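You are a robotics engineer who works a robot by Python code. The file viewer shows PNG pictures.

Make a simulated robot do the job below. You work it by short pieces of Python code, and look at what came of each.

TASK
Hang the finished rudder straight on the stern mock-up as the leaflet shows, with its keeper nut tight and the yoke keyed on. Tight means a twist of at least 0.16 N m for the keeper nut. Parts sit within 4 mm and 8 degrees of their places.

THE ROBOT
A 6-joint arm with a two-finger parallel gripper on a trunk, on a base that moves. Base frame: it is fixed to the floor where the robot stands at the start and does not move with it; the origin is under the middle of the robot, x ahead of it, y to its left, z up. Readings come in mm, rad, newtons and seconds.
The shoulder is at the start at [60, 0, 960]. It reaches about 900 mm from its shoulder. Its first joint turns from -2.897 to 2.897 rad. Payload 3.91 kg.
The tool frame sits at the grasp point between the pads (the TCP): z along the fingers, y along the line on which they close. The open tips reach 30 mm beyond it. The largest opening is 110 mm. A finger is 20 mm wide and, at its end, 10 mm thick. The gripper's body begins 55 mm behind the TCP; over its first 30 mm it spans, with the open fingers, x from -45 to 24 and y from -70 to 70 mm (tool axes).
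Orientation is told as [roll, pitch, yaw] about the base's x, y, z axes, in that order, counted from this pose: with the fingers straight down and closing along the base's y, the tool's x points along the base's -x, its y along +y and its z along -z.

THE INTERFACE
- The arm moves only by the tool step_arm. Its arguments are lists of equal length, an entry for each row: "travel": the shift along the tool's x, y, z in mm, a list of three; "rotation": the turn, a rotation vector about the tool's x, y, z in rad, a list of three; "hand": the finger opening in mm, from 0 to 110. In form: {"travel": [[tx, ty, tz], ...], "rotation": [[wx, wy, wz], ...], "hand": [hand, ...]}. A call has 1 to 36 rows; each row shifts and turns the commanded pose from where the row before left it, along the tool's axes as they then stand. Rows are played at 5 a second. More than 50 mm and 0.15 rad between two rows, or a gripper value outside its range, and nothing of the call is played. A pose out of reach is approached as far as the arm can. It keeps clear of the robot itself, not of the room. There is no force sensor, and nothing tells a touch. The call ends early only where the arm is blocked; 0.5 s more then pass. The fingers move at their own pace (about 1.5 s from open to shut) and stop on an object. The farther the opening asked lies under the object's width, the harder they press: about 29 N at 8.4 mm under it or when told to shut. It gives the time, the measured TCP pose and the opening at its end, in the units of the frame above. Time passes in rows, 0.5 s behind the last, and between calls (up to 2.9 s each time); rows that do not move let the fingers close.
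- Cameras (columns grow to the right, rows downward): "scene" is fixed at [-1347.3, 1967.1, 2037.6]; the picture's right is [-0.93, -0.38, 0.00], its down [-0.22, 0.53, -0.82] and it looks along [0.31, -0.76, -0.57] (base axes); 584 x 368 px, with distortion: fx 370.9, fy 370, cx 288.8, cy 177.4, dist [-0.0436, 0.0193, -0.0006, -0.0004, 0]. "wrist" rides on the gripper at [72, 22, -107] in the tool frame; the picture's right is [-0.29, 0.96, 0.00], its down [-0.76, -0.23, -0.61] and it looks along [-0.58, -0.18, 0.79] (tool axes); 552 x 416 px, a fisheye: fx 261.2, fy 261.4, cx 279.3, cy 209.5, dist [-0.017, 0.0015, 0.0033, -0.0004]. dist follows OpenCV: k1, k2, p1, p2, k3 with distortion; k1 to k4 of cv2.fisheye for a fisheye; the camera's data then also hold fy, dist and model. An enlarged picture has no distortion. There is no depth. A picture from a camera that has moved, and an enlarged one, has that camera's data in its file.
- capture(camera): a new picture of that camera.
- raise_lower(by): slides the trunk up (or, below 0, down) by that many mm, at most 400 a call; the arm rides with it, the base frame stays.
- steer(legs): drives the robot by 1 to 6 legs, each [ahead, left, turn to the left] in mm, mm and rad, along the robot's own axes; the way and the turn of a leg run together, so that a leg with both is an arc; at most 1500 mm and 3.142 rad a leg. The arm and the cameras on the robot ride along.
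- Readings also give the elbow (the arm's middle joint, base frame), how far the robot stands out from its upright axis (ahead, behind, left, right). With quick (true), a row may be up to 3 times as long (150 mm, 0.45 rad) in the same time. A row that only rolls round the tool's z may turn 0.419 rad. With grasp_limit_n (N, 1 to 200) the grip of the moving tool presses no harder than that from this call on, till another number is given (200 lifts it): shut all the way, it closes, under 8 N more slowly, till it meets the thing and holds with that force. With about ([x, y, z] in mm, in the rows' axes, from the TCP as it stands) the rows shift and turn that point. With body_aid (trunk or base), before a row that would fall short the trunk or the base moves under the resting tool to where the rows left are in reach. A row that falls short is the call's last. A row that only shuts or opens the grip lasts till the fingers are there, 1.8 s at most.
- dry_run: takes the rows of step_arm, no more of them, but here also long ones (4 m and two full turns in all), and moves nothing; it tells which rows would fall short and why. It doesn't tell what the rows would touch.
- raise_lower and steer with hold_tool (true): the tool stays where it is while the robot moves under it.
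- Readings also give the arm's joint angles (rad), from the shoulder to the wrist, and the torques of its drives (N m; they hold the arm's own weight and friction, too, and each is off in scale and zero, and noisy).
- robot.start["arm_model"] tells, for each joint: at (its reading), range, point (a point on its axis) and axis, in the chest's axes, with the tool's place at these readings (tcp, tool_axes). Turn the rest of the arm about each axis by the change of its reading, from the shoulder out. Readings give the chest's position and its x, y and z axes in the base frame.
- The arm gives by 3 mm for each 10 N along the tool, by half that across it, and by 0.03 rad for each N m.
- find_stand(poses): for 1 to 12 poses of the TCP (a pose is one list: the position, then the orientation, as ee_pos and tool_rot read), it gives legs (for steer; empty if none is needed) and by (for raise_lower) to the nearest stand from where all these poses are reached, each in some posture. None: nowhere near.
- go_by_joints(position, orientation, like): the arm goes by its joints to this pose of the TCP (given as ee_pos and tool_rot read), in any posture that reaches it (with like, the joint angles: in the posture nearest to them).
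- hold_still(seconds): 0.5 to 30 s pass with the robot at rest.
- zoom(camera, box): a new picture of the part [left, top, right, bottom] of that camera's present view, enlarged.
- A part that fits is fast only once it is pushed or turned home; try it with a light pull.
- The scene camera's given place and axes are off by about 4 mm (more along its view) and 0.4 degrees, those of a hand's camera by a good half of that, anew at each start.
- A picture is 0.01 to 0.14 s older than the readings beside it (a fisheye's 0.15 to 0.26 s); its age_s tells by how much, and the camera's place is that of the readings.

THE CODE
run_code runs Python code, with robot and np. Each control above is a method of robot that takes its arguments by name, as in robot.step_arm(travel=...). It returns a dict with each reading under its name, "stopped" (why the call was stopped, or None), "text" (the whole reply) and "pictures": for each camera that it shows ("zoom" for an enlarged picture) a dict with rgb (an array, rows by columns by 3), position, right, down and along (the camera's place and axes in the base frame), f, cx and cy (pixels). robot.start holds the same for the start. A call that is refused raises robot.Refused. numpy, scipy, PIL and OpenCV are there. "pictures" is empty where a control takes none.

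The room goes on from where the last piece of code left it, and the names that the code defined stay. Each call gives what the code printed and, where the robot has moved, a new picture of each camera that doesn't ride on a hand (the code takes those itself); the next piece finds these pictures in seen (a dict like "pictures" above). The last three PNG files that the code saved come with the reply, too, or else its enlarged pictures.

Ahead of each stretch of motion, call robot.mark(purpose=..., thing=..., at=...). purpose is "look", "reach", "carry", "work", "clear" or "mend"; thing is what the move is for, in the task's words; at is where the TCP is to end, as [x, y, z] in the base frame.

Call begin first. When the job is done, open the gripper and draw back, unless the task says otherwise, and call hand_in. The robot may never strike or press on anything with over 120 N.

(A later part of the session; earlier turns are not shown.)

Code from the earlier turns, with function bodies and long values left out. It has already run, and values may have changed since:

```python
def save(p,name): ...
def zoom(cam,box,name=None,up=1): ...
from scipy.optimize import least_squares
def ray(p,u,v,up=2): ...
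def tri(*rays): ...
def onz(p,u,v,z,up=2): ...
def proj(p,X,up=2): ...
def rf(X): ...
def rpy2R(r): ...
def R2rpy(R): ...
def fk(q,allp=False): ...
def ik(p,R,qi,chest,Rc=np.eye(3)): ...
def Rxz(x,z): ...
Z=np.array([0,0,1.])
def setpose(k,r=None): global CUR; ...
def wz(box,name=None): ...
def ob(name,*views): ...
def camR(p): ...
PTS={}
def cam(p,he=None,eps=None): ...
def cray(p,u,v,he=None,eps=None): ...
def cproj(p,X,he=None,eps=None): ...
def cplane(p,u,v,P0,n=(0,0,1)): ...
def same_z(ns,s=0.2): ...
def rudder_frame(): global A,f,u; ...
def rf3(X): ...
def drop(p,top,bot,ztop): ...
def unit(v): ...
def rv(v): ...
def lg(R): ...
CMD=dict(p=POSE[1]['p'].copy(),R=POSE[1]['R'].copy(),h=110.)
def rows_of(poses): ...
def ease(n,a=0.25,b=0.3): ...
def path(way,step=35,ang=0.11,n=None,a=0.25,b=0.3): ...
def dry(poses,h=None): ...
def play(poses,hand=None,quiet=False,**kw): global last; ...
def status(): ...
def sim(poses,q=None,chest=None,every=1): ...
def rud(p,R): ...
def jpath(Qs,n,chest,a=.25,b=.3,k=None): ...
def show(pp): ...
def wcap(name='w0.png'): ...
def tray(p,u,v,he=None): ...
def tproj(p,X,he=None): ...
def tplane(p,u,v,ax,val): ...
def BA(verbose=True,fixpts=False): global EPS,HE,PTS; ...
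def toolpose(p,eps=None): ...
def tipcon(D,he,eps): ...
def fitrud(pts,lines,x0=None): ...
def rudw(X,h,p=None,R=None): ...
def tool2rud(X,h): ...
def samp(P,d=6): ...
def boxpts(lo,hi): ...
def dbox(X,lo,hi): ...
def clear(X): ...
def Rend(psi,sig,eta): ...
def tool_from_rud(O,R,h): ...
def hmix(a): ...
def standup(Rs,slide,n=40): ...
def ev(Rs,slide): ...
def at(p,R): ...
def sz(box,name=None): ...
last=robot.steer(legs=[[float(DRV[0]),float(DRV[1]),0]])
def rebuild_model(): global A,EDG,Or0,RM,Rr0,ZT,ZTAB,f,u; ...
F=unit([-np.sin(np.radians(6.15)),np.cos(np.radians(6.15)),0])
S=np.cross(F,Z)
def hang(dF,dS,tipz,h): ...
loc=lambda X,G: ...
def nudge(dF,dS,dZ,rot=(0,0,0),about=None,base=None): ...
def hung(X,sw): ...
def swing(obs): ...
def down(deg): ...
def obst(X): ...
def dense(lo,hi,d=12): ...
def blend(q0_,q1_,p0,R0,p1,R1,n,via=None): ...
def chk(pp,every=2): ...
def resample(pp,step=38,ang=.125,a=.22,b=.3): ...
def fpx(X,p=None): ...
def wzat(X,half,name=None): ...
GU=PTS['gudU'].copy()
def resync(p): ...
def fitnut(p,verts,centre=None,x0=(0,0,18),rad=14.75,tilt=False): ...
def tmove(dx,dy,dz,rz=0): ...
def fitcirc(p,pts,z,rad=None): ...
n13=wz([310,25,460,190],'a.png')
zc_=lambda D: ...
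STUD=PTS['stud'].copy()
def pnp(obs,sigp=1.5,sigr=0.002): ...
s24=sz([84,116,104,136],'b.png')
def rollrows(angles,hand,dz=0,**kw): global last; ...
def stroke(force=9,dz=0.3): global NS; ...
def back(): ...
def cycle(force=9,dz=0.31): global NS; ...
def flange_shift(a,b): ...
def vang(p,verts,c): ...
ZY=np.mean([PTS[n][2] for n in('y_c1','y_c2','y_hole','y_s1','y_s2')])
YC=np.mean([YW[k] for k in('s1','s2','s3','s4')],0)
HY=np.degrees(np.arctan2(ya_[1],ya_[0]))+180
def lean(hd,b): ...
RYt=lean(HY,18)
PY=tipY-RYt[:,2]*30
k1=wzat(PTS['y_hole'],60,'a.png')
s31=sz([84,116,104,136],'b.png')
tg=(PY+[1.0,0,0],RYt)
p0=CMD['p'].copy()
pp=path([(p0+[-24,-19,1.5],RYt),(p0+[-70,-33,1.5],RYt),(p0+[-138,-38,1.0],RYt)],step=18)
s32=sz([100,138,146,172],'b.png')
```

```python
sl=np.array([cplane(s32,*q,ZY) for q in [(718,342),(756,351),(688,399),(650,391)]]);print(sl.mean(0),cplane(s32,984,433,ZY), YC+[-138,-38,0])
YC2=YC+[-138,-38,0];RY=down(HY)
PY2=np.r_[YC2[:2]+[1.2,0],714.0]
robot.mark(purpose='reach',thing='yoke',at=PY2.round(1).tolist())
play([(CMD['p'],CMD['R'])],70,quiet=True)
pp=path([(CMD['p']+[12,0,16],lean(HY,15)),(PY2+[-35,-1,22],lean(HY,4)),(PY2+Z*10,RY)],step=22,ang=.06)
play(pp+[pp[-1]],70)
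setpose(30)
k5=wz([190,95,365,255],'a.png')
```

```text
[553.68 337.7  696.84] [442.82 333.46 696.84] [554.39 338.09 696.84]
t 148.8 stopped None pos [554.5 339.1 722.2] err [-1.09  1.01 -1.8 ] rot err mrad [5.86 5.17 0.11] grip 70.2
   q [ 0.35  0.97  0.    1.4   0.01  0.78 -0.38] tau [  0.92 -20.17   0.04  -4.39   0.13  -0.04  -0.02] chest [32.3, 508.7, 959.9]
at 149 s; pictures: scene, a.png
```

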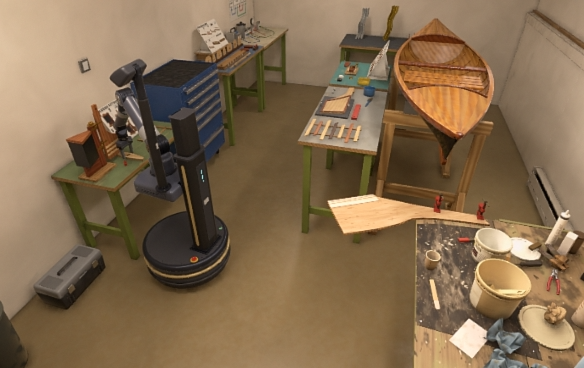

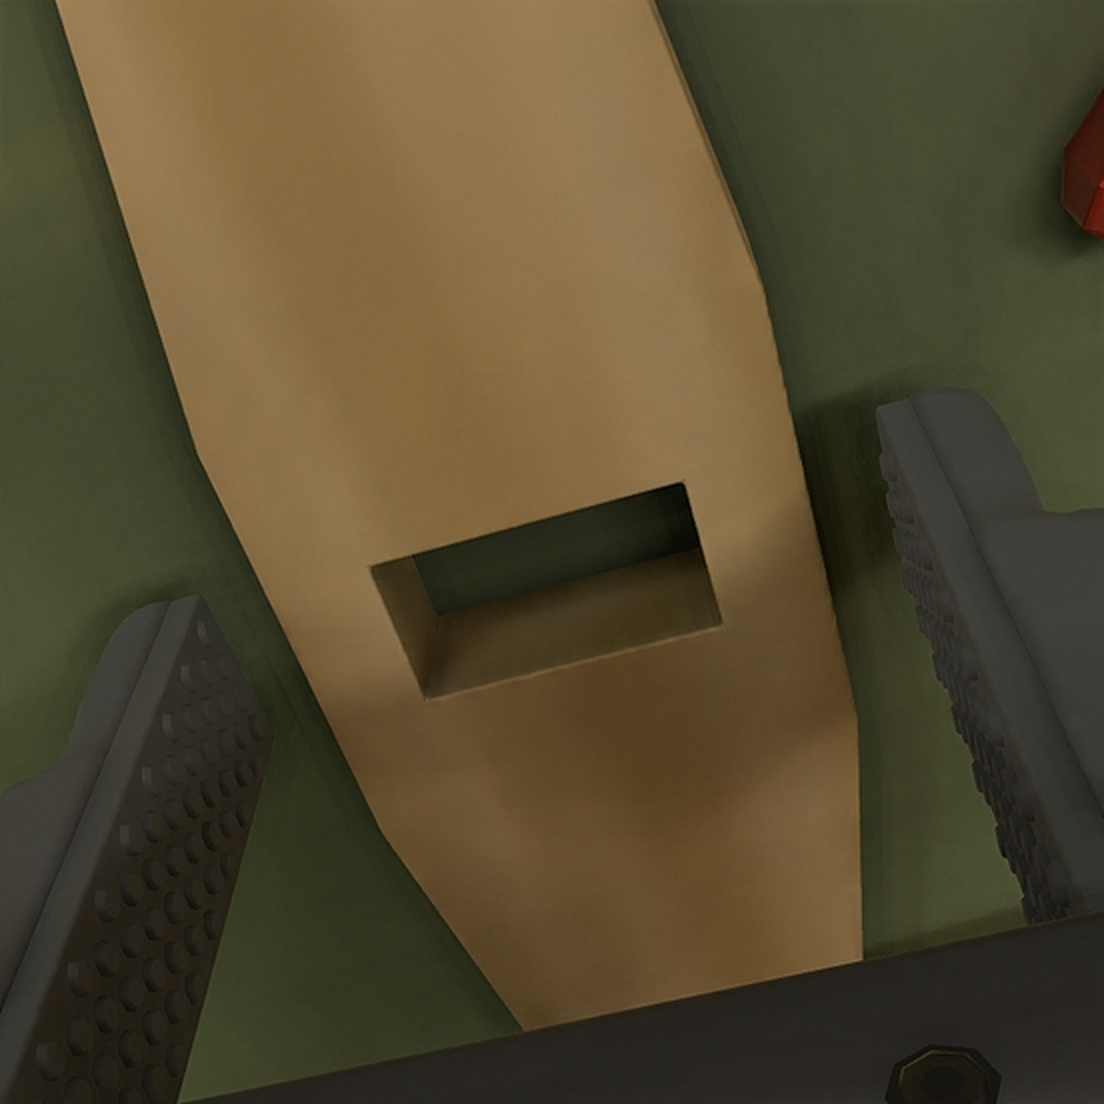

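```python
tp,tR=toolpose(k5);zt_=tp[2]-ZY
SLq=[(369,568),(684,481),(723,624),(427,700)];SHq=[(196,452),(765,293),(858,716),(383,832)]
for z_ in (zt_,zt_+1.5):
    Sx=np.array([tplane(k5,*q,2,z_) for q in SLq]);Hx=np.array([tplane(k5,*q,2,z_) for q in SHq]);print(z_,Sx.round(2),Hx.round(2),Sx.mean(0))
c=np.array([tplane(k5,*q,2,zt_) for q in SLq]).mean(0);Hx=np.array([tplane(k5,*q,2,zt_) for q in SHq])
d=(Hx[0]-Hx[3])+(Hx[1]-Hx[2]);yaw=np.arctan2(d[1],d[0]);print(np.degrees(yaw))
tg=tmove(c[0],c[1],9.5,yaw)
play(path([tg],step=5)+[tg],70,quiet=True)
play([tg],44,grasp_limit_n=22)
setpose(31)
k6=wz([190,95,365,255],'a.png')
```

```text
26.281048793488594 [[  8.5  -16.85  26.28]
 [  8.63  16.29  26.28]
 [ -8.44  16.27  26.28]
 [ -8.56 -16.77  26.28]] [[ 25.24 -28.23  26.28]
 [ 24.53  27.78  26.28]
 [-24.19  27.8   26.28]
 [-24.6  -28.06  26.28]] [ 0.03 -0.26 26.28]
27.781048793488594 [[  7.76 -17.31  27.78]
 [  7.89  16.21  27.78]
 [ -9.37  16.19  27.78]
 [ -9.49 -17.23  27.78]] [[ 24.69 -28.82  27.78]
 [ 23.97  27.82  27.78]
 [-25.3   27.85  27.78]
 [-25.71 -28.65  27.78]] [-0.8  -0.53 27.78]
-0.11235148611867317
t 150.8 stopped None pos [556.6 338.  712.5] err [ 1.04  0.18 -2.  ] rot err mrad [ 1.    0.03 -2.84] grip 55.3
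   q [ 0.35  0.99  0.    1.4   0.    0.75 -0.38] tau [  0.55 -19.29  -0.07  -4.65   0.16  -0.24   0.02] chest [32.1, 508.7, 960.0]
at 151 s; pictures: scene, a.png
```

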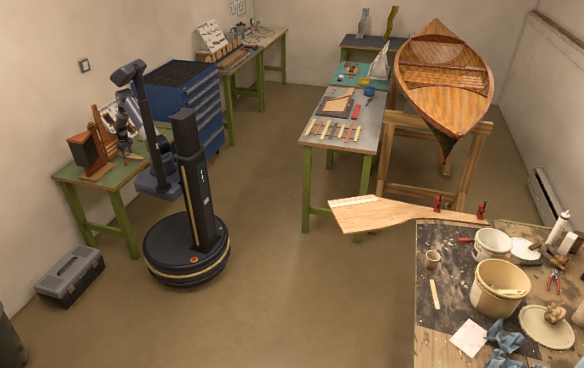

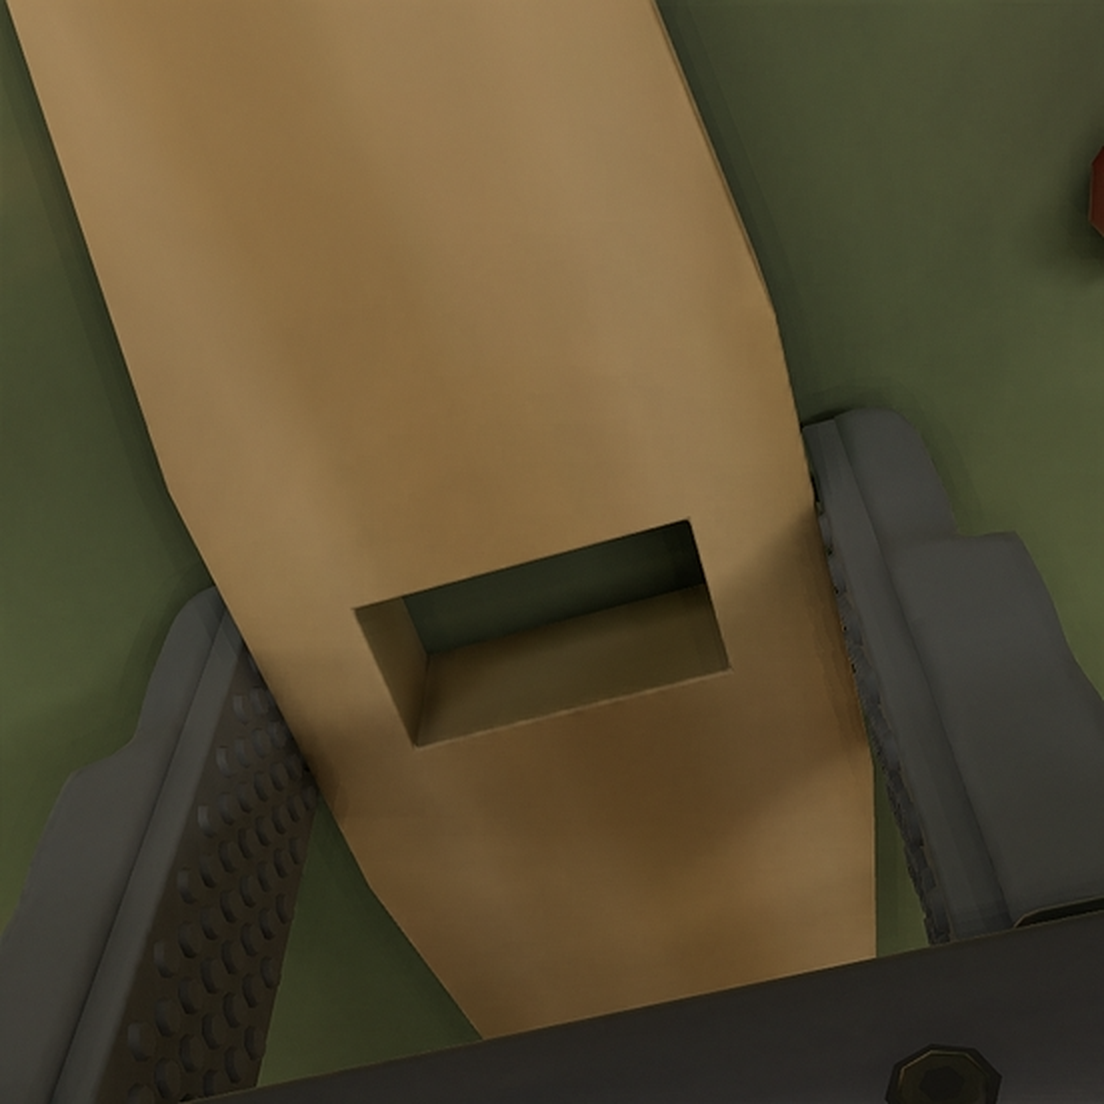

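```python
def slotpose(p,SL,SH,z0=17):
    # yoke top plane pose in the tool frame from slot and shoulder corners
    M=np.array([[8.5,-16.55,0],[8.5,16.55,0],[-8.5,16.55,0],[-8.5,-16.55,0],[25.2,-28.0,0],[24.6,28.0,0],[-24.2,28.0,0],[-24.6,-28.0,0]]);Q=np.array(list(SL)+list(SH),float)
    wt=np.array([1,1,1,1,.4,.4,.4,.4])[:,None]
    s=least_squares(lambda x:((tproj(p,M@rv(x[3:]).T+x[:3])-Q)*wt).ravel(),[0,0,z0,0,0,0],x_scale=[1,1,1,.01,.01,.01]);print('slot',s.x[:3],np.degrees(s.x[3:]),'rms',np.sqrt(np.mean(s.fun**2)).round(2));return s.x
slotpose(k5,SLq,SHq,26)
ys=slotpose(k6,[(353,609),(689,517),(731,670),(414,747)],[(168,488),(776,317),(874,769),(369,886)])
p0=CMD['p'].copy()
zt=GU[2]+74.8+52
TC=np.array([cplane(n13,*q,zt) for q in [(207,957),(418,1062),(805,629),(567,451)]]);TEN=TC.mean(0);print(TEN,(TEN-GU)@np.c_[F,S,Z])
robot.mark(purpose='carry',thing='yoke',at=(TEN-Z*17).round(1).tolist())
pp=path([(p0+[-6,0,4.5],CMD['R']),(p0+[-50,-1,5.5],CMD['R']),(p0+[-92,-1,6],CMD['R']),(p0+[-101,0,30],CMD['R']),(p0+[-102,10,90],CMD['R'])],step=20,b=.2)
print([ (p-p0).round(1).tolist() for p,R in pp])
play(pp,44)
k7=wz([190,95,365,255],'a.png')
s33=sz([100,128,156,172],'b.png')
```

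```text
slot [ 0.   -0.26 26.33] [ 0.03 -0.11 -0.11] rms 0.33
slot [ 1.62 -0.1  15.41] [-0.21 -1.17 -0.12] rms 0.62
[ 621.42  435.43 1106.45] [-36.87   1.19 126.8 ]
[[-2.5, 0.0, 2.4], [-10.8, -0.0, 4.8], [-26.7, -0.5, 5.2], [-46.7, -1.0, 5.5], [-67.9, -1.0, 5.7], [-87.6, -1.0, 5.9], [-97.9, -0.7, 14.7], [-101.2, 0.4, 35.9], [-101.7, 2.7, 54.7], [-101.9, 6.3, 73.7], [-102.0, 9.0, 85.9], [-102.0, 10.0, 90.0]]
t 153.6 stopped None pos [454.3 348.5 801.9] err [ 0.74  0.68 -2.6 ] rot err mrad [-1.   -0.03 -2.84] grip 55.5
   q [ 0.41  0.62  0.    1.76 -0.    0.75 -0.45] tau [  0.87 -15.9    0.07  -4.48   0.06   0.01   0.02] chest [32.0, 508.7, 959.9]
at 154 s; pictures: scene, a.png, b.png
```

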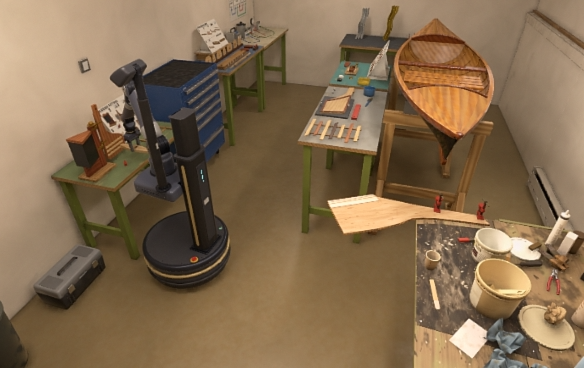

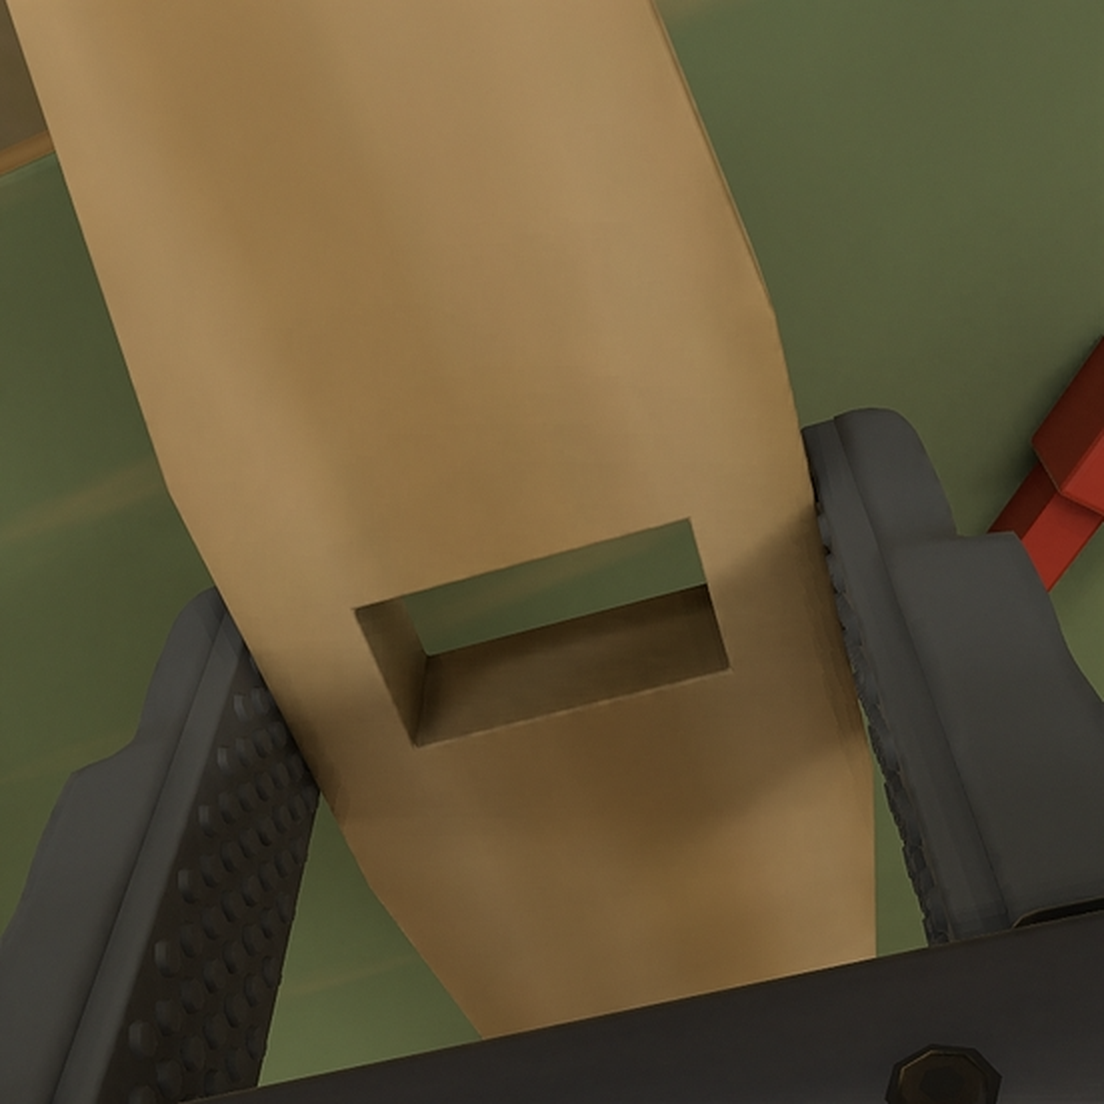

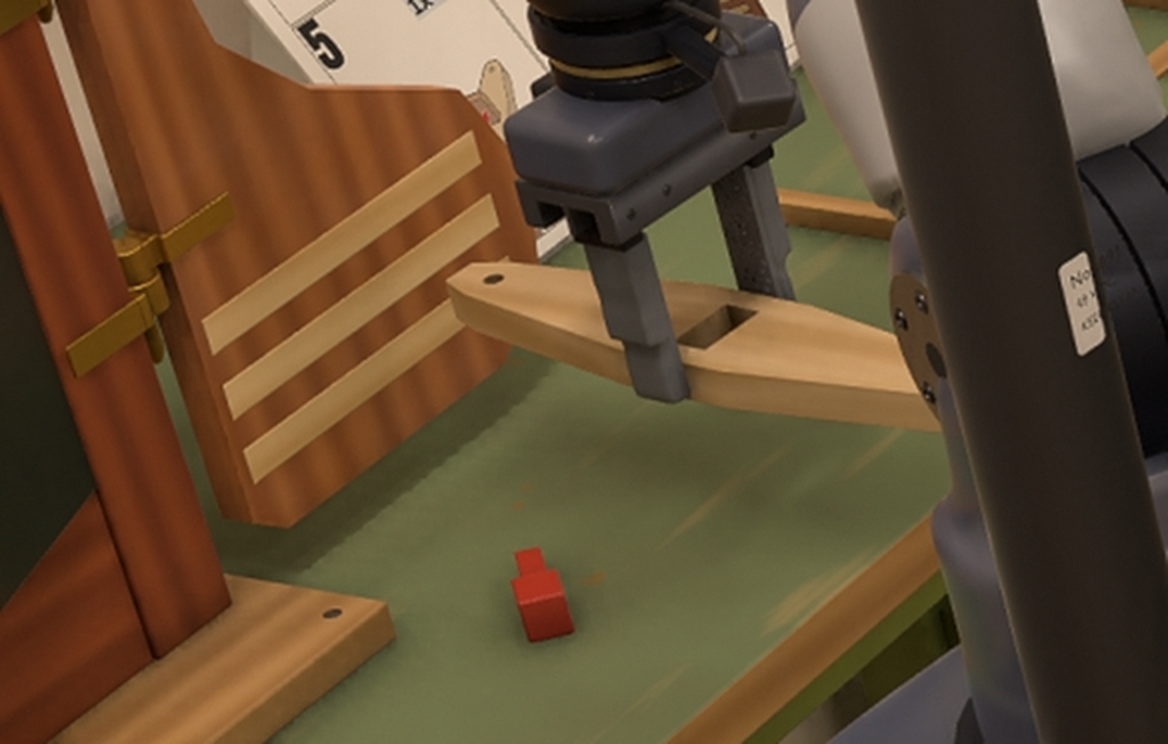

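```python
def slotpose(p,SL,SH,z0=17,st=0.004):
    M=np.array([[8.5,-16.55,0],[8.5,16.55,0],[-8.5,16.55,0],[-8.5,-16.55,0],[25.2,-28.0,0],[24.6,28.0,0],[-24.2,28.0,0],[-24.6,-28.0,0]]);Q=np.array(list(SL)+list(SH),float)
    wt=np.array([1,1,1,1,.4,.4,.4,.4])[:,None]
    s=least_squares(lambda x:np.r_[((tproj(p,M@rv(x[3:]).T+x[:3])-Q)*wt).ravel(),x[3:5]/st],[0,0,z0,0,0,0],x_scale=[1,1,1,.01,.01,.01]);print('slot',s.x[:3],np.degrees(s.x[3:]),'rms',np.sqrt(np.mean(s.fun**2)).round(2));return s.x
ys=slotpose(k7,[(353,609),(689,517),(731,670),(414,747)],[(168,488),(776,317),(874,769),(369,886)])
print('slot bottom corner',tri(tray(k7,427,657),(ys[:3]+[-8.5,-16.55,0],Z)))
z0=last['chest position'][2]
last=robot.raise_lower(by=150);dzc=last['chest position'][2]-z0;print(last['ee_pos'],dzc)
CMD['p']=CMD['p']+Z*dzc
RT=down(186.15+1.0)
PT_=TEN+Z*7-RT@(ys[:3]+[0,0,17.6]);print(PT_)
pp=path([([452,375,1090],down(183)),([480,408,1158],down(185)),(PT_+[-45,-5,10],RT),(PT_+Z*1.5,RT)],step=34,b=.4)
YP=np.array([[x,y,33.5] for x in np.arange(-130,131,10) for y in (-1,1)],float);YP[:,1]*=np.interp(abs(YP[:,0]),[0,25,115,130],[28,28,14,8])
print(len(pp),[round(obst(YP@R.T+p)) for p,R in pp]);sim(pp,every=4)
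```

```text
slot [ 1.72 -0.06 15.23] [-0.05 -0.25 -0.03] rms 0.81
slot bottom corner (array([ -6.78, -16.6 ,  32.2 ]), array([0.01, 0.01]))
[453.1, 348.6, 951.6] 148.60000000000002
[ 623.12  435.7  1146.28]
16 [37, 43, 56, 52, 46, 39, 29, 18, 18, 17, 17, 16, 13, 10, 8, 8]
[[ 0.42  0.61  1.76 -0.    0.77 -0.45  0.  ]
 [ 0.38  0.4   1.71 -0.    1.04 -0.43  0.  ]
 [ 0.24  0.33  1.46 -0.    1.36 -0.33  0.  ]
 [ 0.15  0.6   1.08 -0.    1.46 -0.27  0.  ]]
at 156 s; pictures: scene
```

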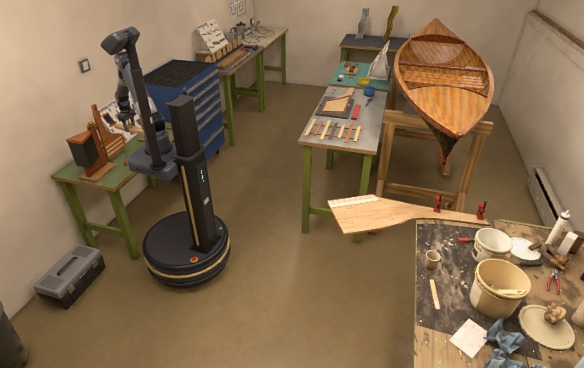

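```python
play(pp+[pp[-1]],44)
setpose(32)
w=wcap()
k8=wz([235,150,320,225],'a.png')
s34=sz([80,100,112,124],'b.png')
```

```text
t 160.0 stopped None pos [ 622.7  435.2 1146.6] err [-0.42 -0.5  -1.18] rot err mrad [ 2.23 -1.74 -3.79] grip 55.5
   q [ 0.13  0.67  0.    0.99  0.    1.48 -0.26] tau [  1.08 -19.19  -0.1   -7.54   0.13  -0.01  -0.02] chest [32.9, 509.4, 1108.5]
at 160 s; pictures: scene, w0.png, a.png, b.png
```

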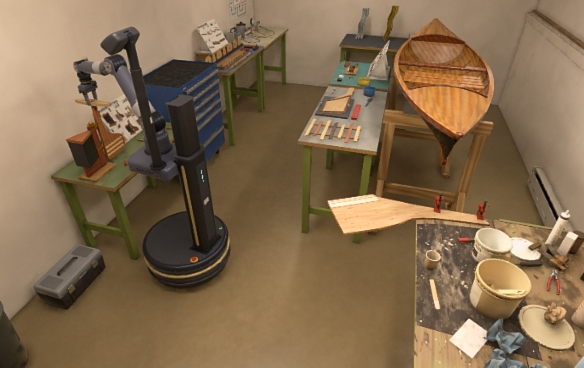

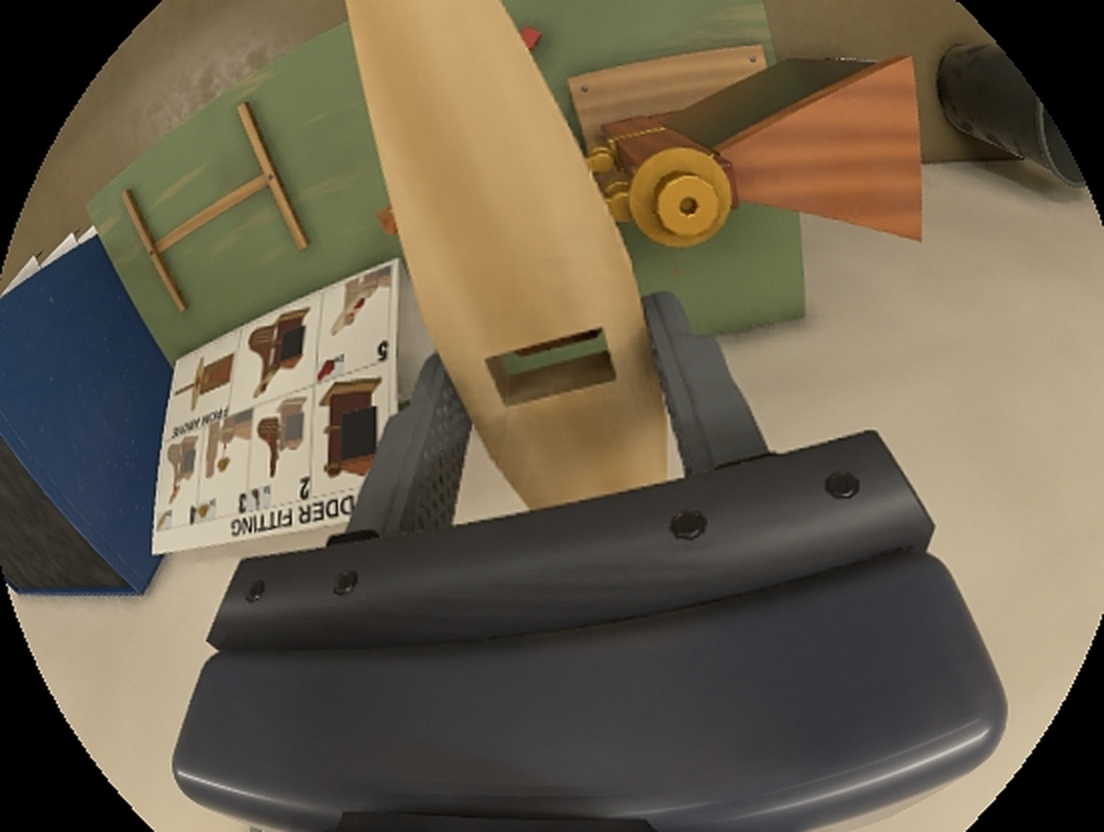

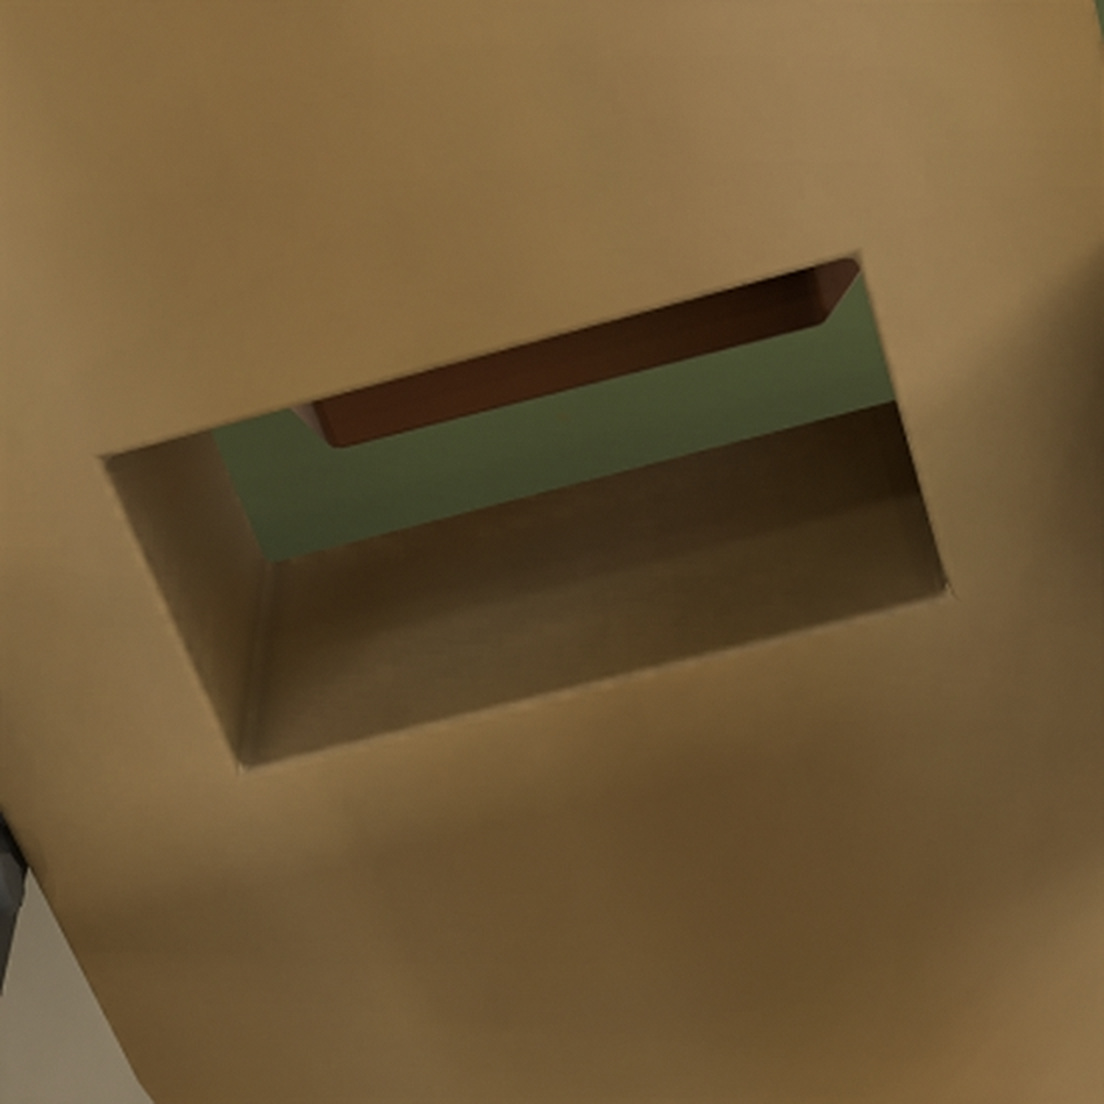

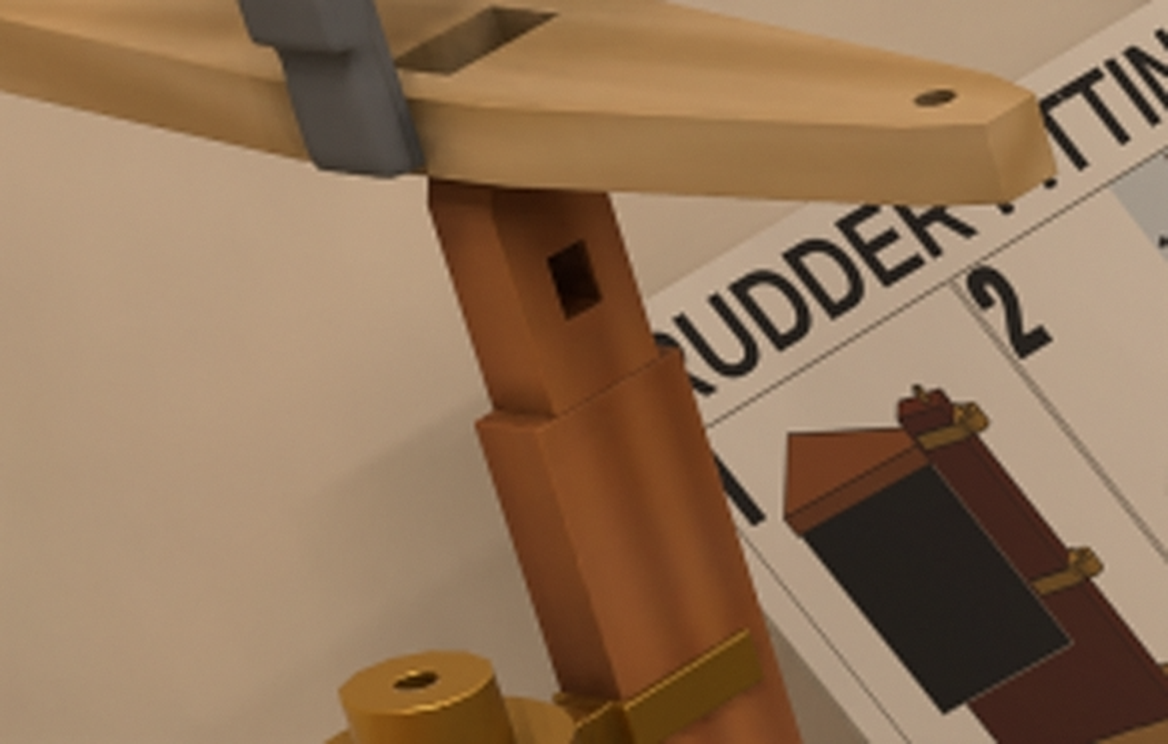

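```python
k9=wz([285,18,392,128],'a.png')
print(cproj(k9,STUD*[1,1,0]+[0,0,1015.9]),cproj(k9,PTS['screw1']))
print(cproj(k8,TC))
k10=wz([110,45,160,130],'b.png');print(cproj(k10,PTS['rackscrew']))
```

```text
[[498.65 914.7 ]] [[150.57 427.78]]
[[828.9  319.97]
 [747.66  41.23]
 [231.71 193.02]
 [335.71 454.59]]
[[632.55 654.26]]
at 160 s; pictures: a.png, b.png
```

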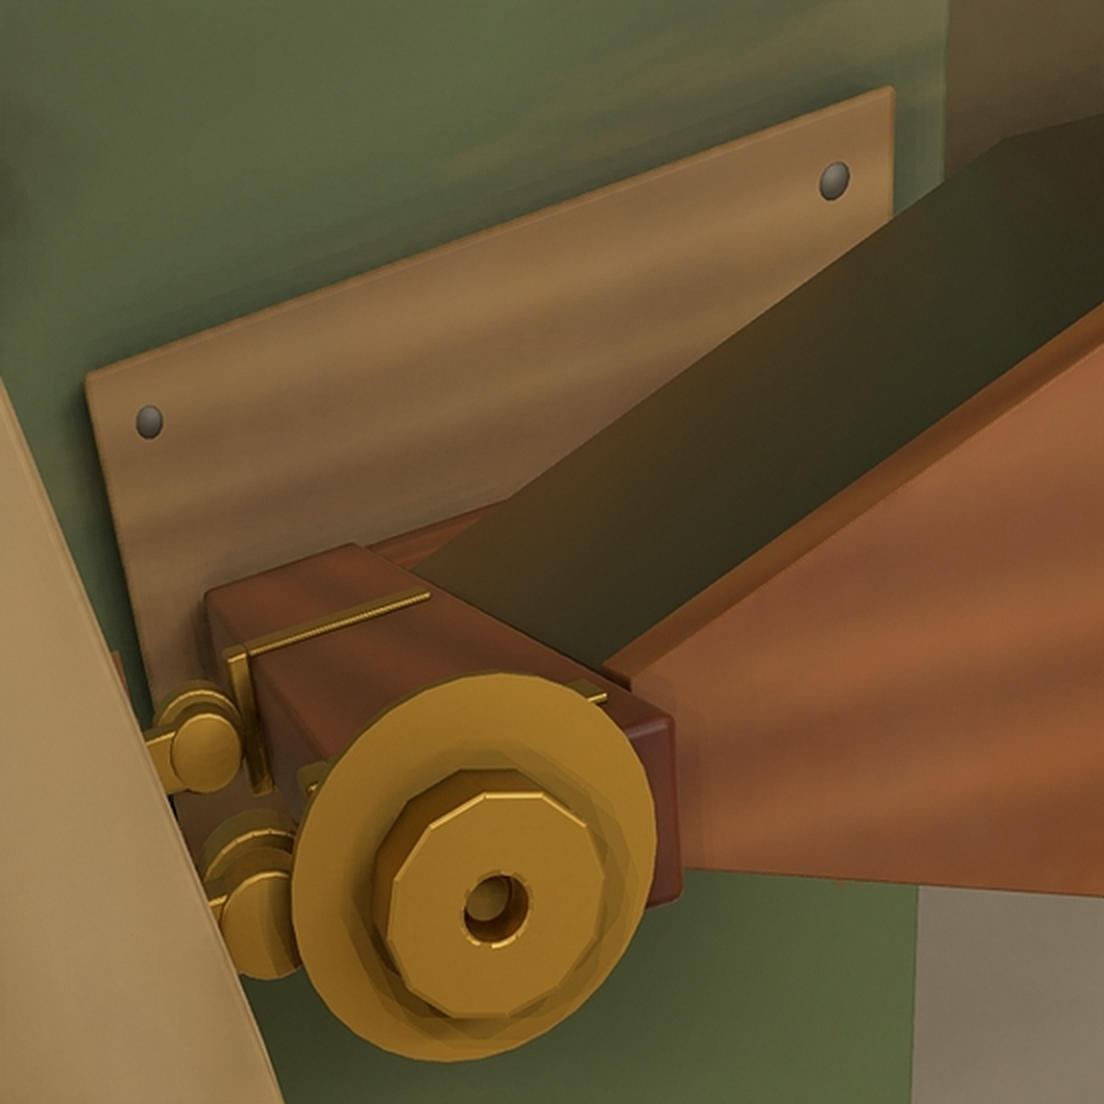

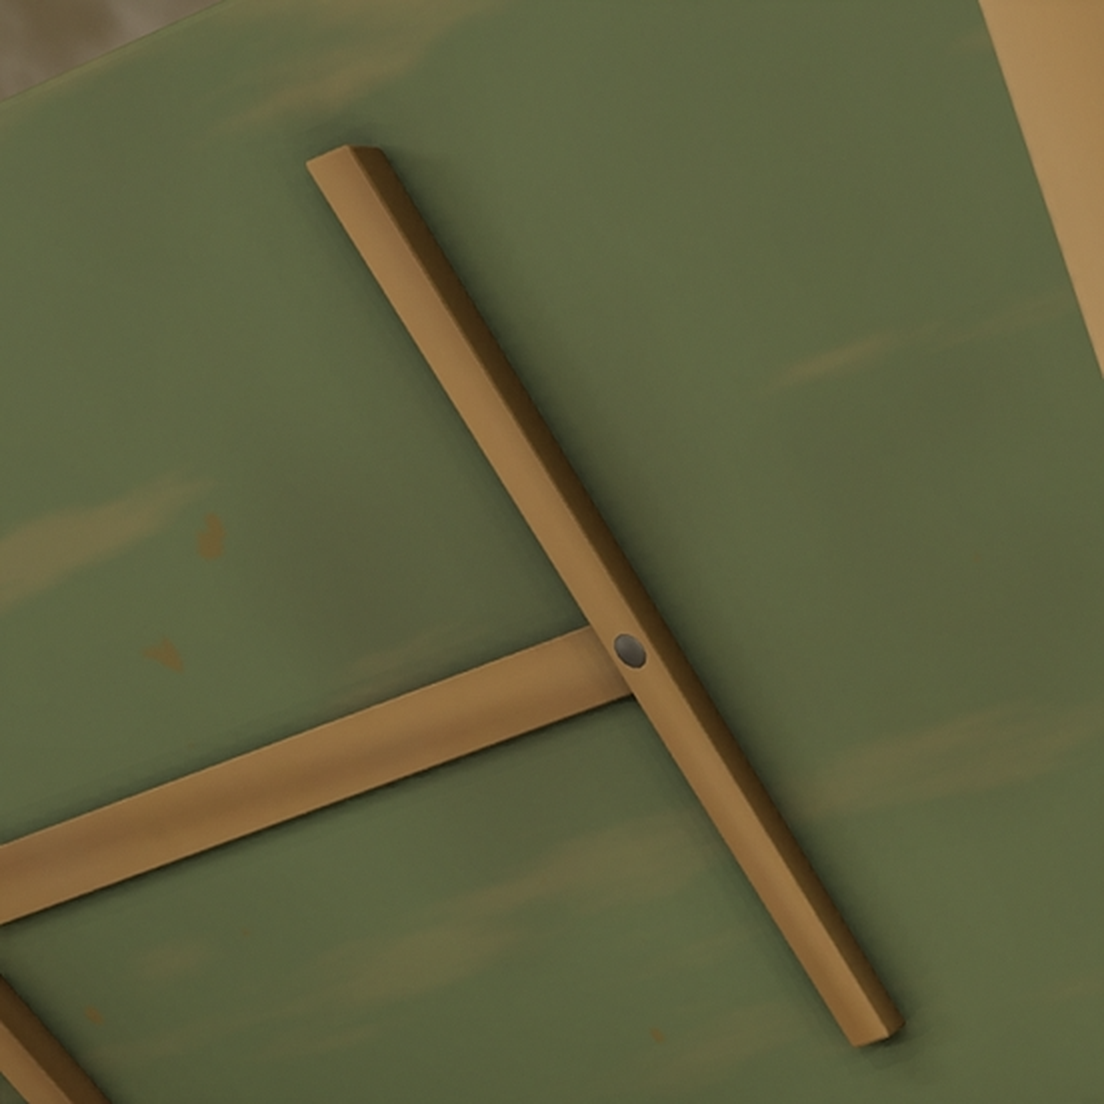

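```python
import inspect
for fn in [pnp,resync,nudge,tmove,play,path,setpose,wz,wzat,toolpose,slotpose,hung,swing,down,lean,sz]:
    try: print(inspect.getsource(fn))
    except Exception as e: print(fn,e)
print(CMD, TC, TEN, ys)
```

```text
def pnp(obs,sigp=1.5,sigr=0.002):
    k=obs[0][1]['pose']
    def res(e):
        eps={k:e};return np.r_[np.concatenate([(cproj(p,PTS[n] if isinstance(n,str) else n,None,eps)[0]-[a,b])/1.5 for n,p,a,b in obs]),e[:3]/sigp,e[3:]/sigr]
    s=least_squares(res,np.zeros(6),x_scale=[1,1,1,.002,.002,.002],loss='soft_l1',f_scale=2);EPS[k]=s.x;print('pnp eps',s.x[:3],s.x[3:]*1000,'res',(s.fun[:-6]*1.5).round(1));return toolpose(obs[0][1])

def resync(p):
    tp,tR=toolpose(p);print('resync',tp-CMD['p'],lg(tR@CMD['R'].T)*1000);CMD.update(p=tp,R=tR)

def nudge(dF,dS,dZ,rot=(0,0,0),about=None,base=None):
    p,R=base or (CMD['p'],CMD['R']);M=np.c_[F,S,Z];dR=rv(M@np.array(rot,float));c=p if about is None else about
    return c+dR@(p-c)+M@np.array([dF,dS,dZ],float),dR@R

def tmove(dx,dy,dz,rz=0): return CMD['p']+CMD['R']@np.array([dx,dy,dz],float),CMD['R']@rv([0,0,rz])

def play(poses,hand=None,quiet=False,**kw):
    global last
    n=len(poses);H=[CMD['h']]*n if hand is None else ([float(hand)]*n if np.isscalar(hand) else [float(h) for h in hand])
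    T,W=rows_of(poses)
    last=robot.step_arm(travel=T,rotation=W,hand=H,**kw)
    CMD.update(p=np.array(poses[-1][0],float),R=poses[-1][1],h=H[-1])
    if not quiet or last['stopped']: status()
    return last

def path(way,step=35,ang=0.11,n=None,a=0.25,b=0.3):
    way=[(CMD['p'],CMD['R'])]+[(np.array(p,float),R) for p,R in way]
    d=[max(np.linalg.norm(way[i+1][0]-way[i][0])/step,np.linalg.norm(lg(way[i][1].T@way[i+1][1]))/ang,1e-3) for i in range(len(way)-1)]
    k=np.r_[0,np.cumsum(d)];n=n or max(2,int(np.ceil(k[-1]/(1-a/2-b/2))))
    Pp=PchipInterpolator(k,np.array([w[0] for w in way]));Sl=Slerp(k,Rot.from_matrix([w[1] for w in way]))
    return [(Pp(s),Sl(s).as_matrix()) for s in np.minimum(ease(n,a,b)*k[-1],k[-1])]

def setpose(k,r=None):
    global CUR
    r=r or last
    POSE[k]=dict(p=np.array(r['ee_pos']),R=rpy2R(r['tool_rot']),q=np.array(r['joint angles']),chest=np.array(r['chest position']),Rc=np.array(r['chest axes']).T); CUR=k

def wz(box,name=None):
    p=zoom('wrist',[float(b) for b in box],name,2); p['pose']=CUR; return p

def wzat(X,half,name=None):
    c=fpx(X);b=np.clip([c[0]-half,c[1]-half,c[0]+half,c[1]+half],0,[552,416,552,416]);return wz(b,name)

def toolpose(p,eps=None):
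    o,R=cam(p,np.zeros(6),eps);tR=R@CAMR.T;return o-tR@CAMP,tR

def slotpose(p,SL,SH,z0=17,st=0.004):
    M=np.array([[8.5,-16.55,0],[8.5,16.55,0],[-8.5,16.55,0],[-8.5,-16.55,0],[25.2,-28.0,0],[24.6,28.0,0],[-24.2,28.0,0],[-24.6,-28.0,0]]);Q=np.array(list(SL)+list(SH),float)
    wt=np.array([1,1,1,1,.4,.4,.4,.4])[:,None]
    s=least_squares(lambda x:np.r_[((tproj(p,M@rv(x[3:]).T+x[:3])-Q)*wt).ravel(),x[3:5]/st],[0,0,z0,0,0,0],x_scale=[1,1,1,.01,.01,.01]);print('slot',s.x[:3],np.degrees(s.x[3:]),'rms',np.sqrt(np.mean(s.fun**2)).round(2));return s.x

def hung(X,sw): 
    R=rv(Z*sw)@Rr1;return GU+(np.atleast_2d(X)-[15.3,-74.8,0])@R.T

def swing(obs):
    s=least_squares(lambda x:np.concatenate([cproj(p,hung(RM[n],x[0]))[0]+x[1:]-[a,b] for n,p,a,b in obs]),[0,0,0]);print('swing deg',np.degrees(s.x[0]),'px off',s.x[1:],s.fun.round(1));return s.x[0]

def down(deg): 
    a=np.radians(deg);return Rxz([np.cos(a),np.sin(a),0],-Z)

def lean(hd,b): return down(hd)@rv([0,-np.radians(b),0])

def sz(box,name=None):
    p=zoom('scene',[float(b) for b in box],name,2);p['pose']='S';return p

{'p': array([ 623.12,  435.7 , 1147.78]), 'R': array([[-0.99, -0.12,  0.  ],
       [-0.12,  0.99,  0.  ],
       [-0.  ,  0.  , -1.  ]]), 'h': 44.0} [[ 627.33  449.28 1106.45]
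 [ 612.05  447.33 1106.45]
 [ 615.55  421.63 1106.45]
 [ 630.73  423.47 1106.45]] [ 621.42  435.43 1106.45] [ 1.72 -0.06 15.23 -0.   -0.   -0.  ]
at 160 s; pictures: none, as the robot has not moved
```

```python
nuttop=np.array([STUD[0],STUD[1],1015.9])
tp,tR=pnp([(TC[0],k8,824,323),(TC[3],k8,335,448),(nuttop,k9,497,908),('screw1',k9,149,422),('m_sL1',k9,431,595),('m_sU1',k9,608,698),('rackscrew',k10,630,651)])
print(tp,tR,np.degrees(np.arctan2(tR[1,0],tR[0,0])))
sc=tp+tR@ys[:3]; print('slot centre',sc,'TEN',TEN,'diff F,S',(sc-TEN)@F,(sc-TEN)@S)
print('tenon heading',np.degrees(np.arctan2(*(TC[0]-TC[3])[[1,0]])),np.degrees(np.arctan2(*(TC[1]-TC[2])[[1,0]])))
w=wcap()
k11=wzat(TEN,60,'k11')
for X in TC: print(cproj(k11,X))
```

```text
pnp eps [-0.09  0.15  0.33] [-0.11 -2.81 -0.97] res [ 1.6 -6.5 -1.5  3.3  0.1  3.7  0.4  0.5 -0.5  0.  -0.5 -0.7  0.4 -0.7]
[ 623.03  435.9  1146.75] [[-0.99 -0.12  0.  ]
 [-0.12  0.99  0.  ]
 [-0.    0.   -1.  ]] -173.0259041467216
slot centre [ 621.37  435.66 1131.52] TEN [ 621.42  435.43 1106.45] diff F,S 0.24002771002026815 -0.015871779528383496
tenon heading 97.50182657471085 97.74505489582522
Traceback (most recent call last):
  File "code91", line 7, in <module>
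    k11=wzat(TEN,60,'k11')
  File "code49", line 10, in wzat
    c=fpx(X);b=np.clip([c[0]-half,c[1]-half,c[0]+half,c[1]+half],0,[552,416,552,416]);return wz(b,name)
                                                                                             ~~^^^^^^^^
  File "code12", line 3, in wz
    p=zoom('wrist',[float(b) for b in box],name,2); p['pose']=CUR; return p
  File "code2", line 7, in zoom
    im.save(name)
    ~~~~~~~^^^^^^
ValueError: unknown file extension:
at 160 s; pictures: w0.png
```

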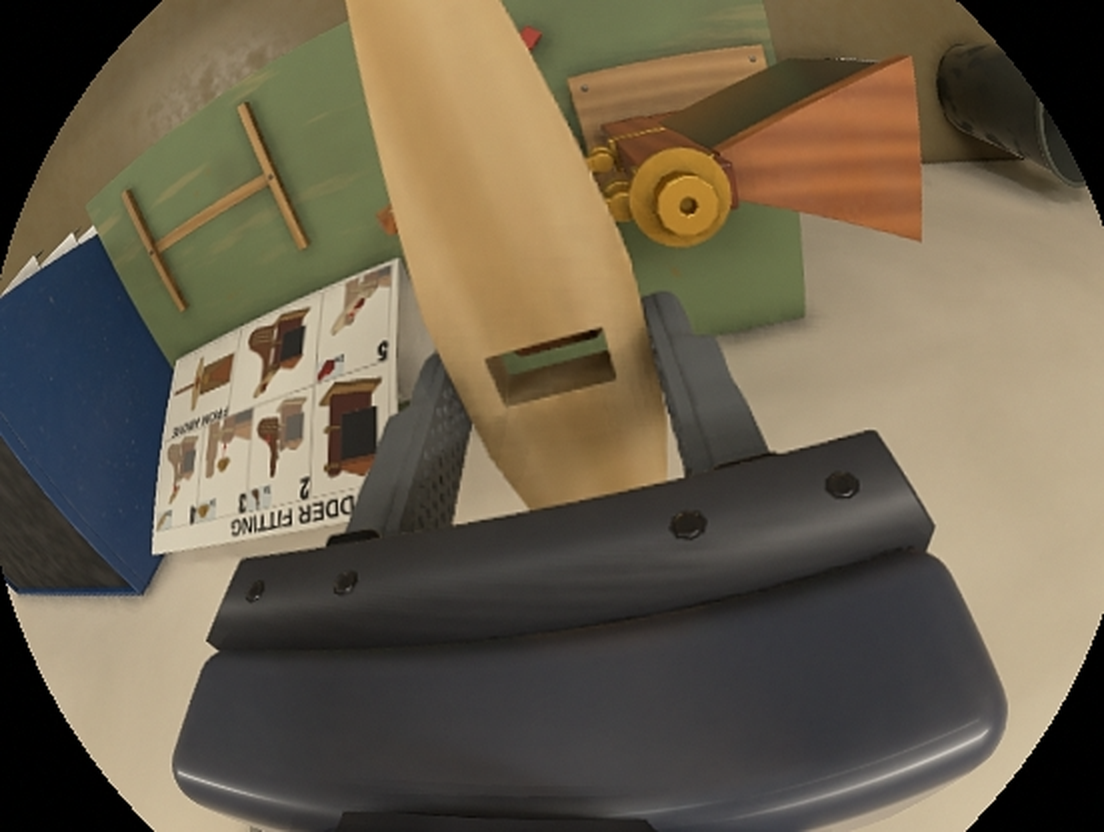

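```python
robot.mark(purpose='carry',thing='yoke',at=[623,435.7,1087])
p,R=nudge(-0.2,0,-13,rot=(0,0,np.radians(0.4)))
play(path([(p,R)],n=5)+[(p,R)])
print(last['joint torques'] if 'joint torques' in last else [k for k in last])
setpose(33);w=wcap();k11=wz([225,145,325,225],'k11.png')
```

```text
t 161.3 stopped None pos [ 624.5  435.2 1139.7] err [ 1.36 -0.3   4.92] rot err mrad [ 3.1  -0.6  -1.77] grip 55.5
   q [ 0.13  0.68  0.    1.    0.    1.46 -0.27] tau [  1.91 -13.38  -0.04  -4.7   -0.34  -0.28  -0.03] chest [32.1, 509.3, 1109.1]
[1.91, -13.38, -0.04, -4.7, -0.34, -0.28, -0.03]
at 161 s; pictures: scene, w0.png, k11.png
```

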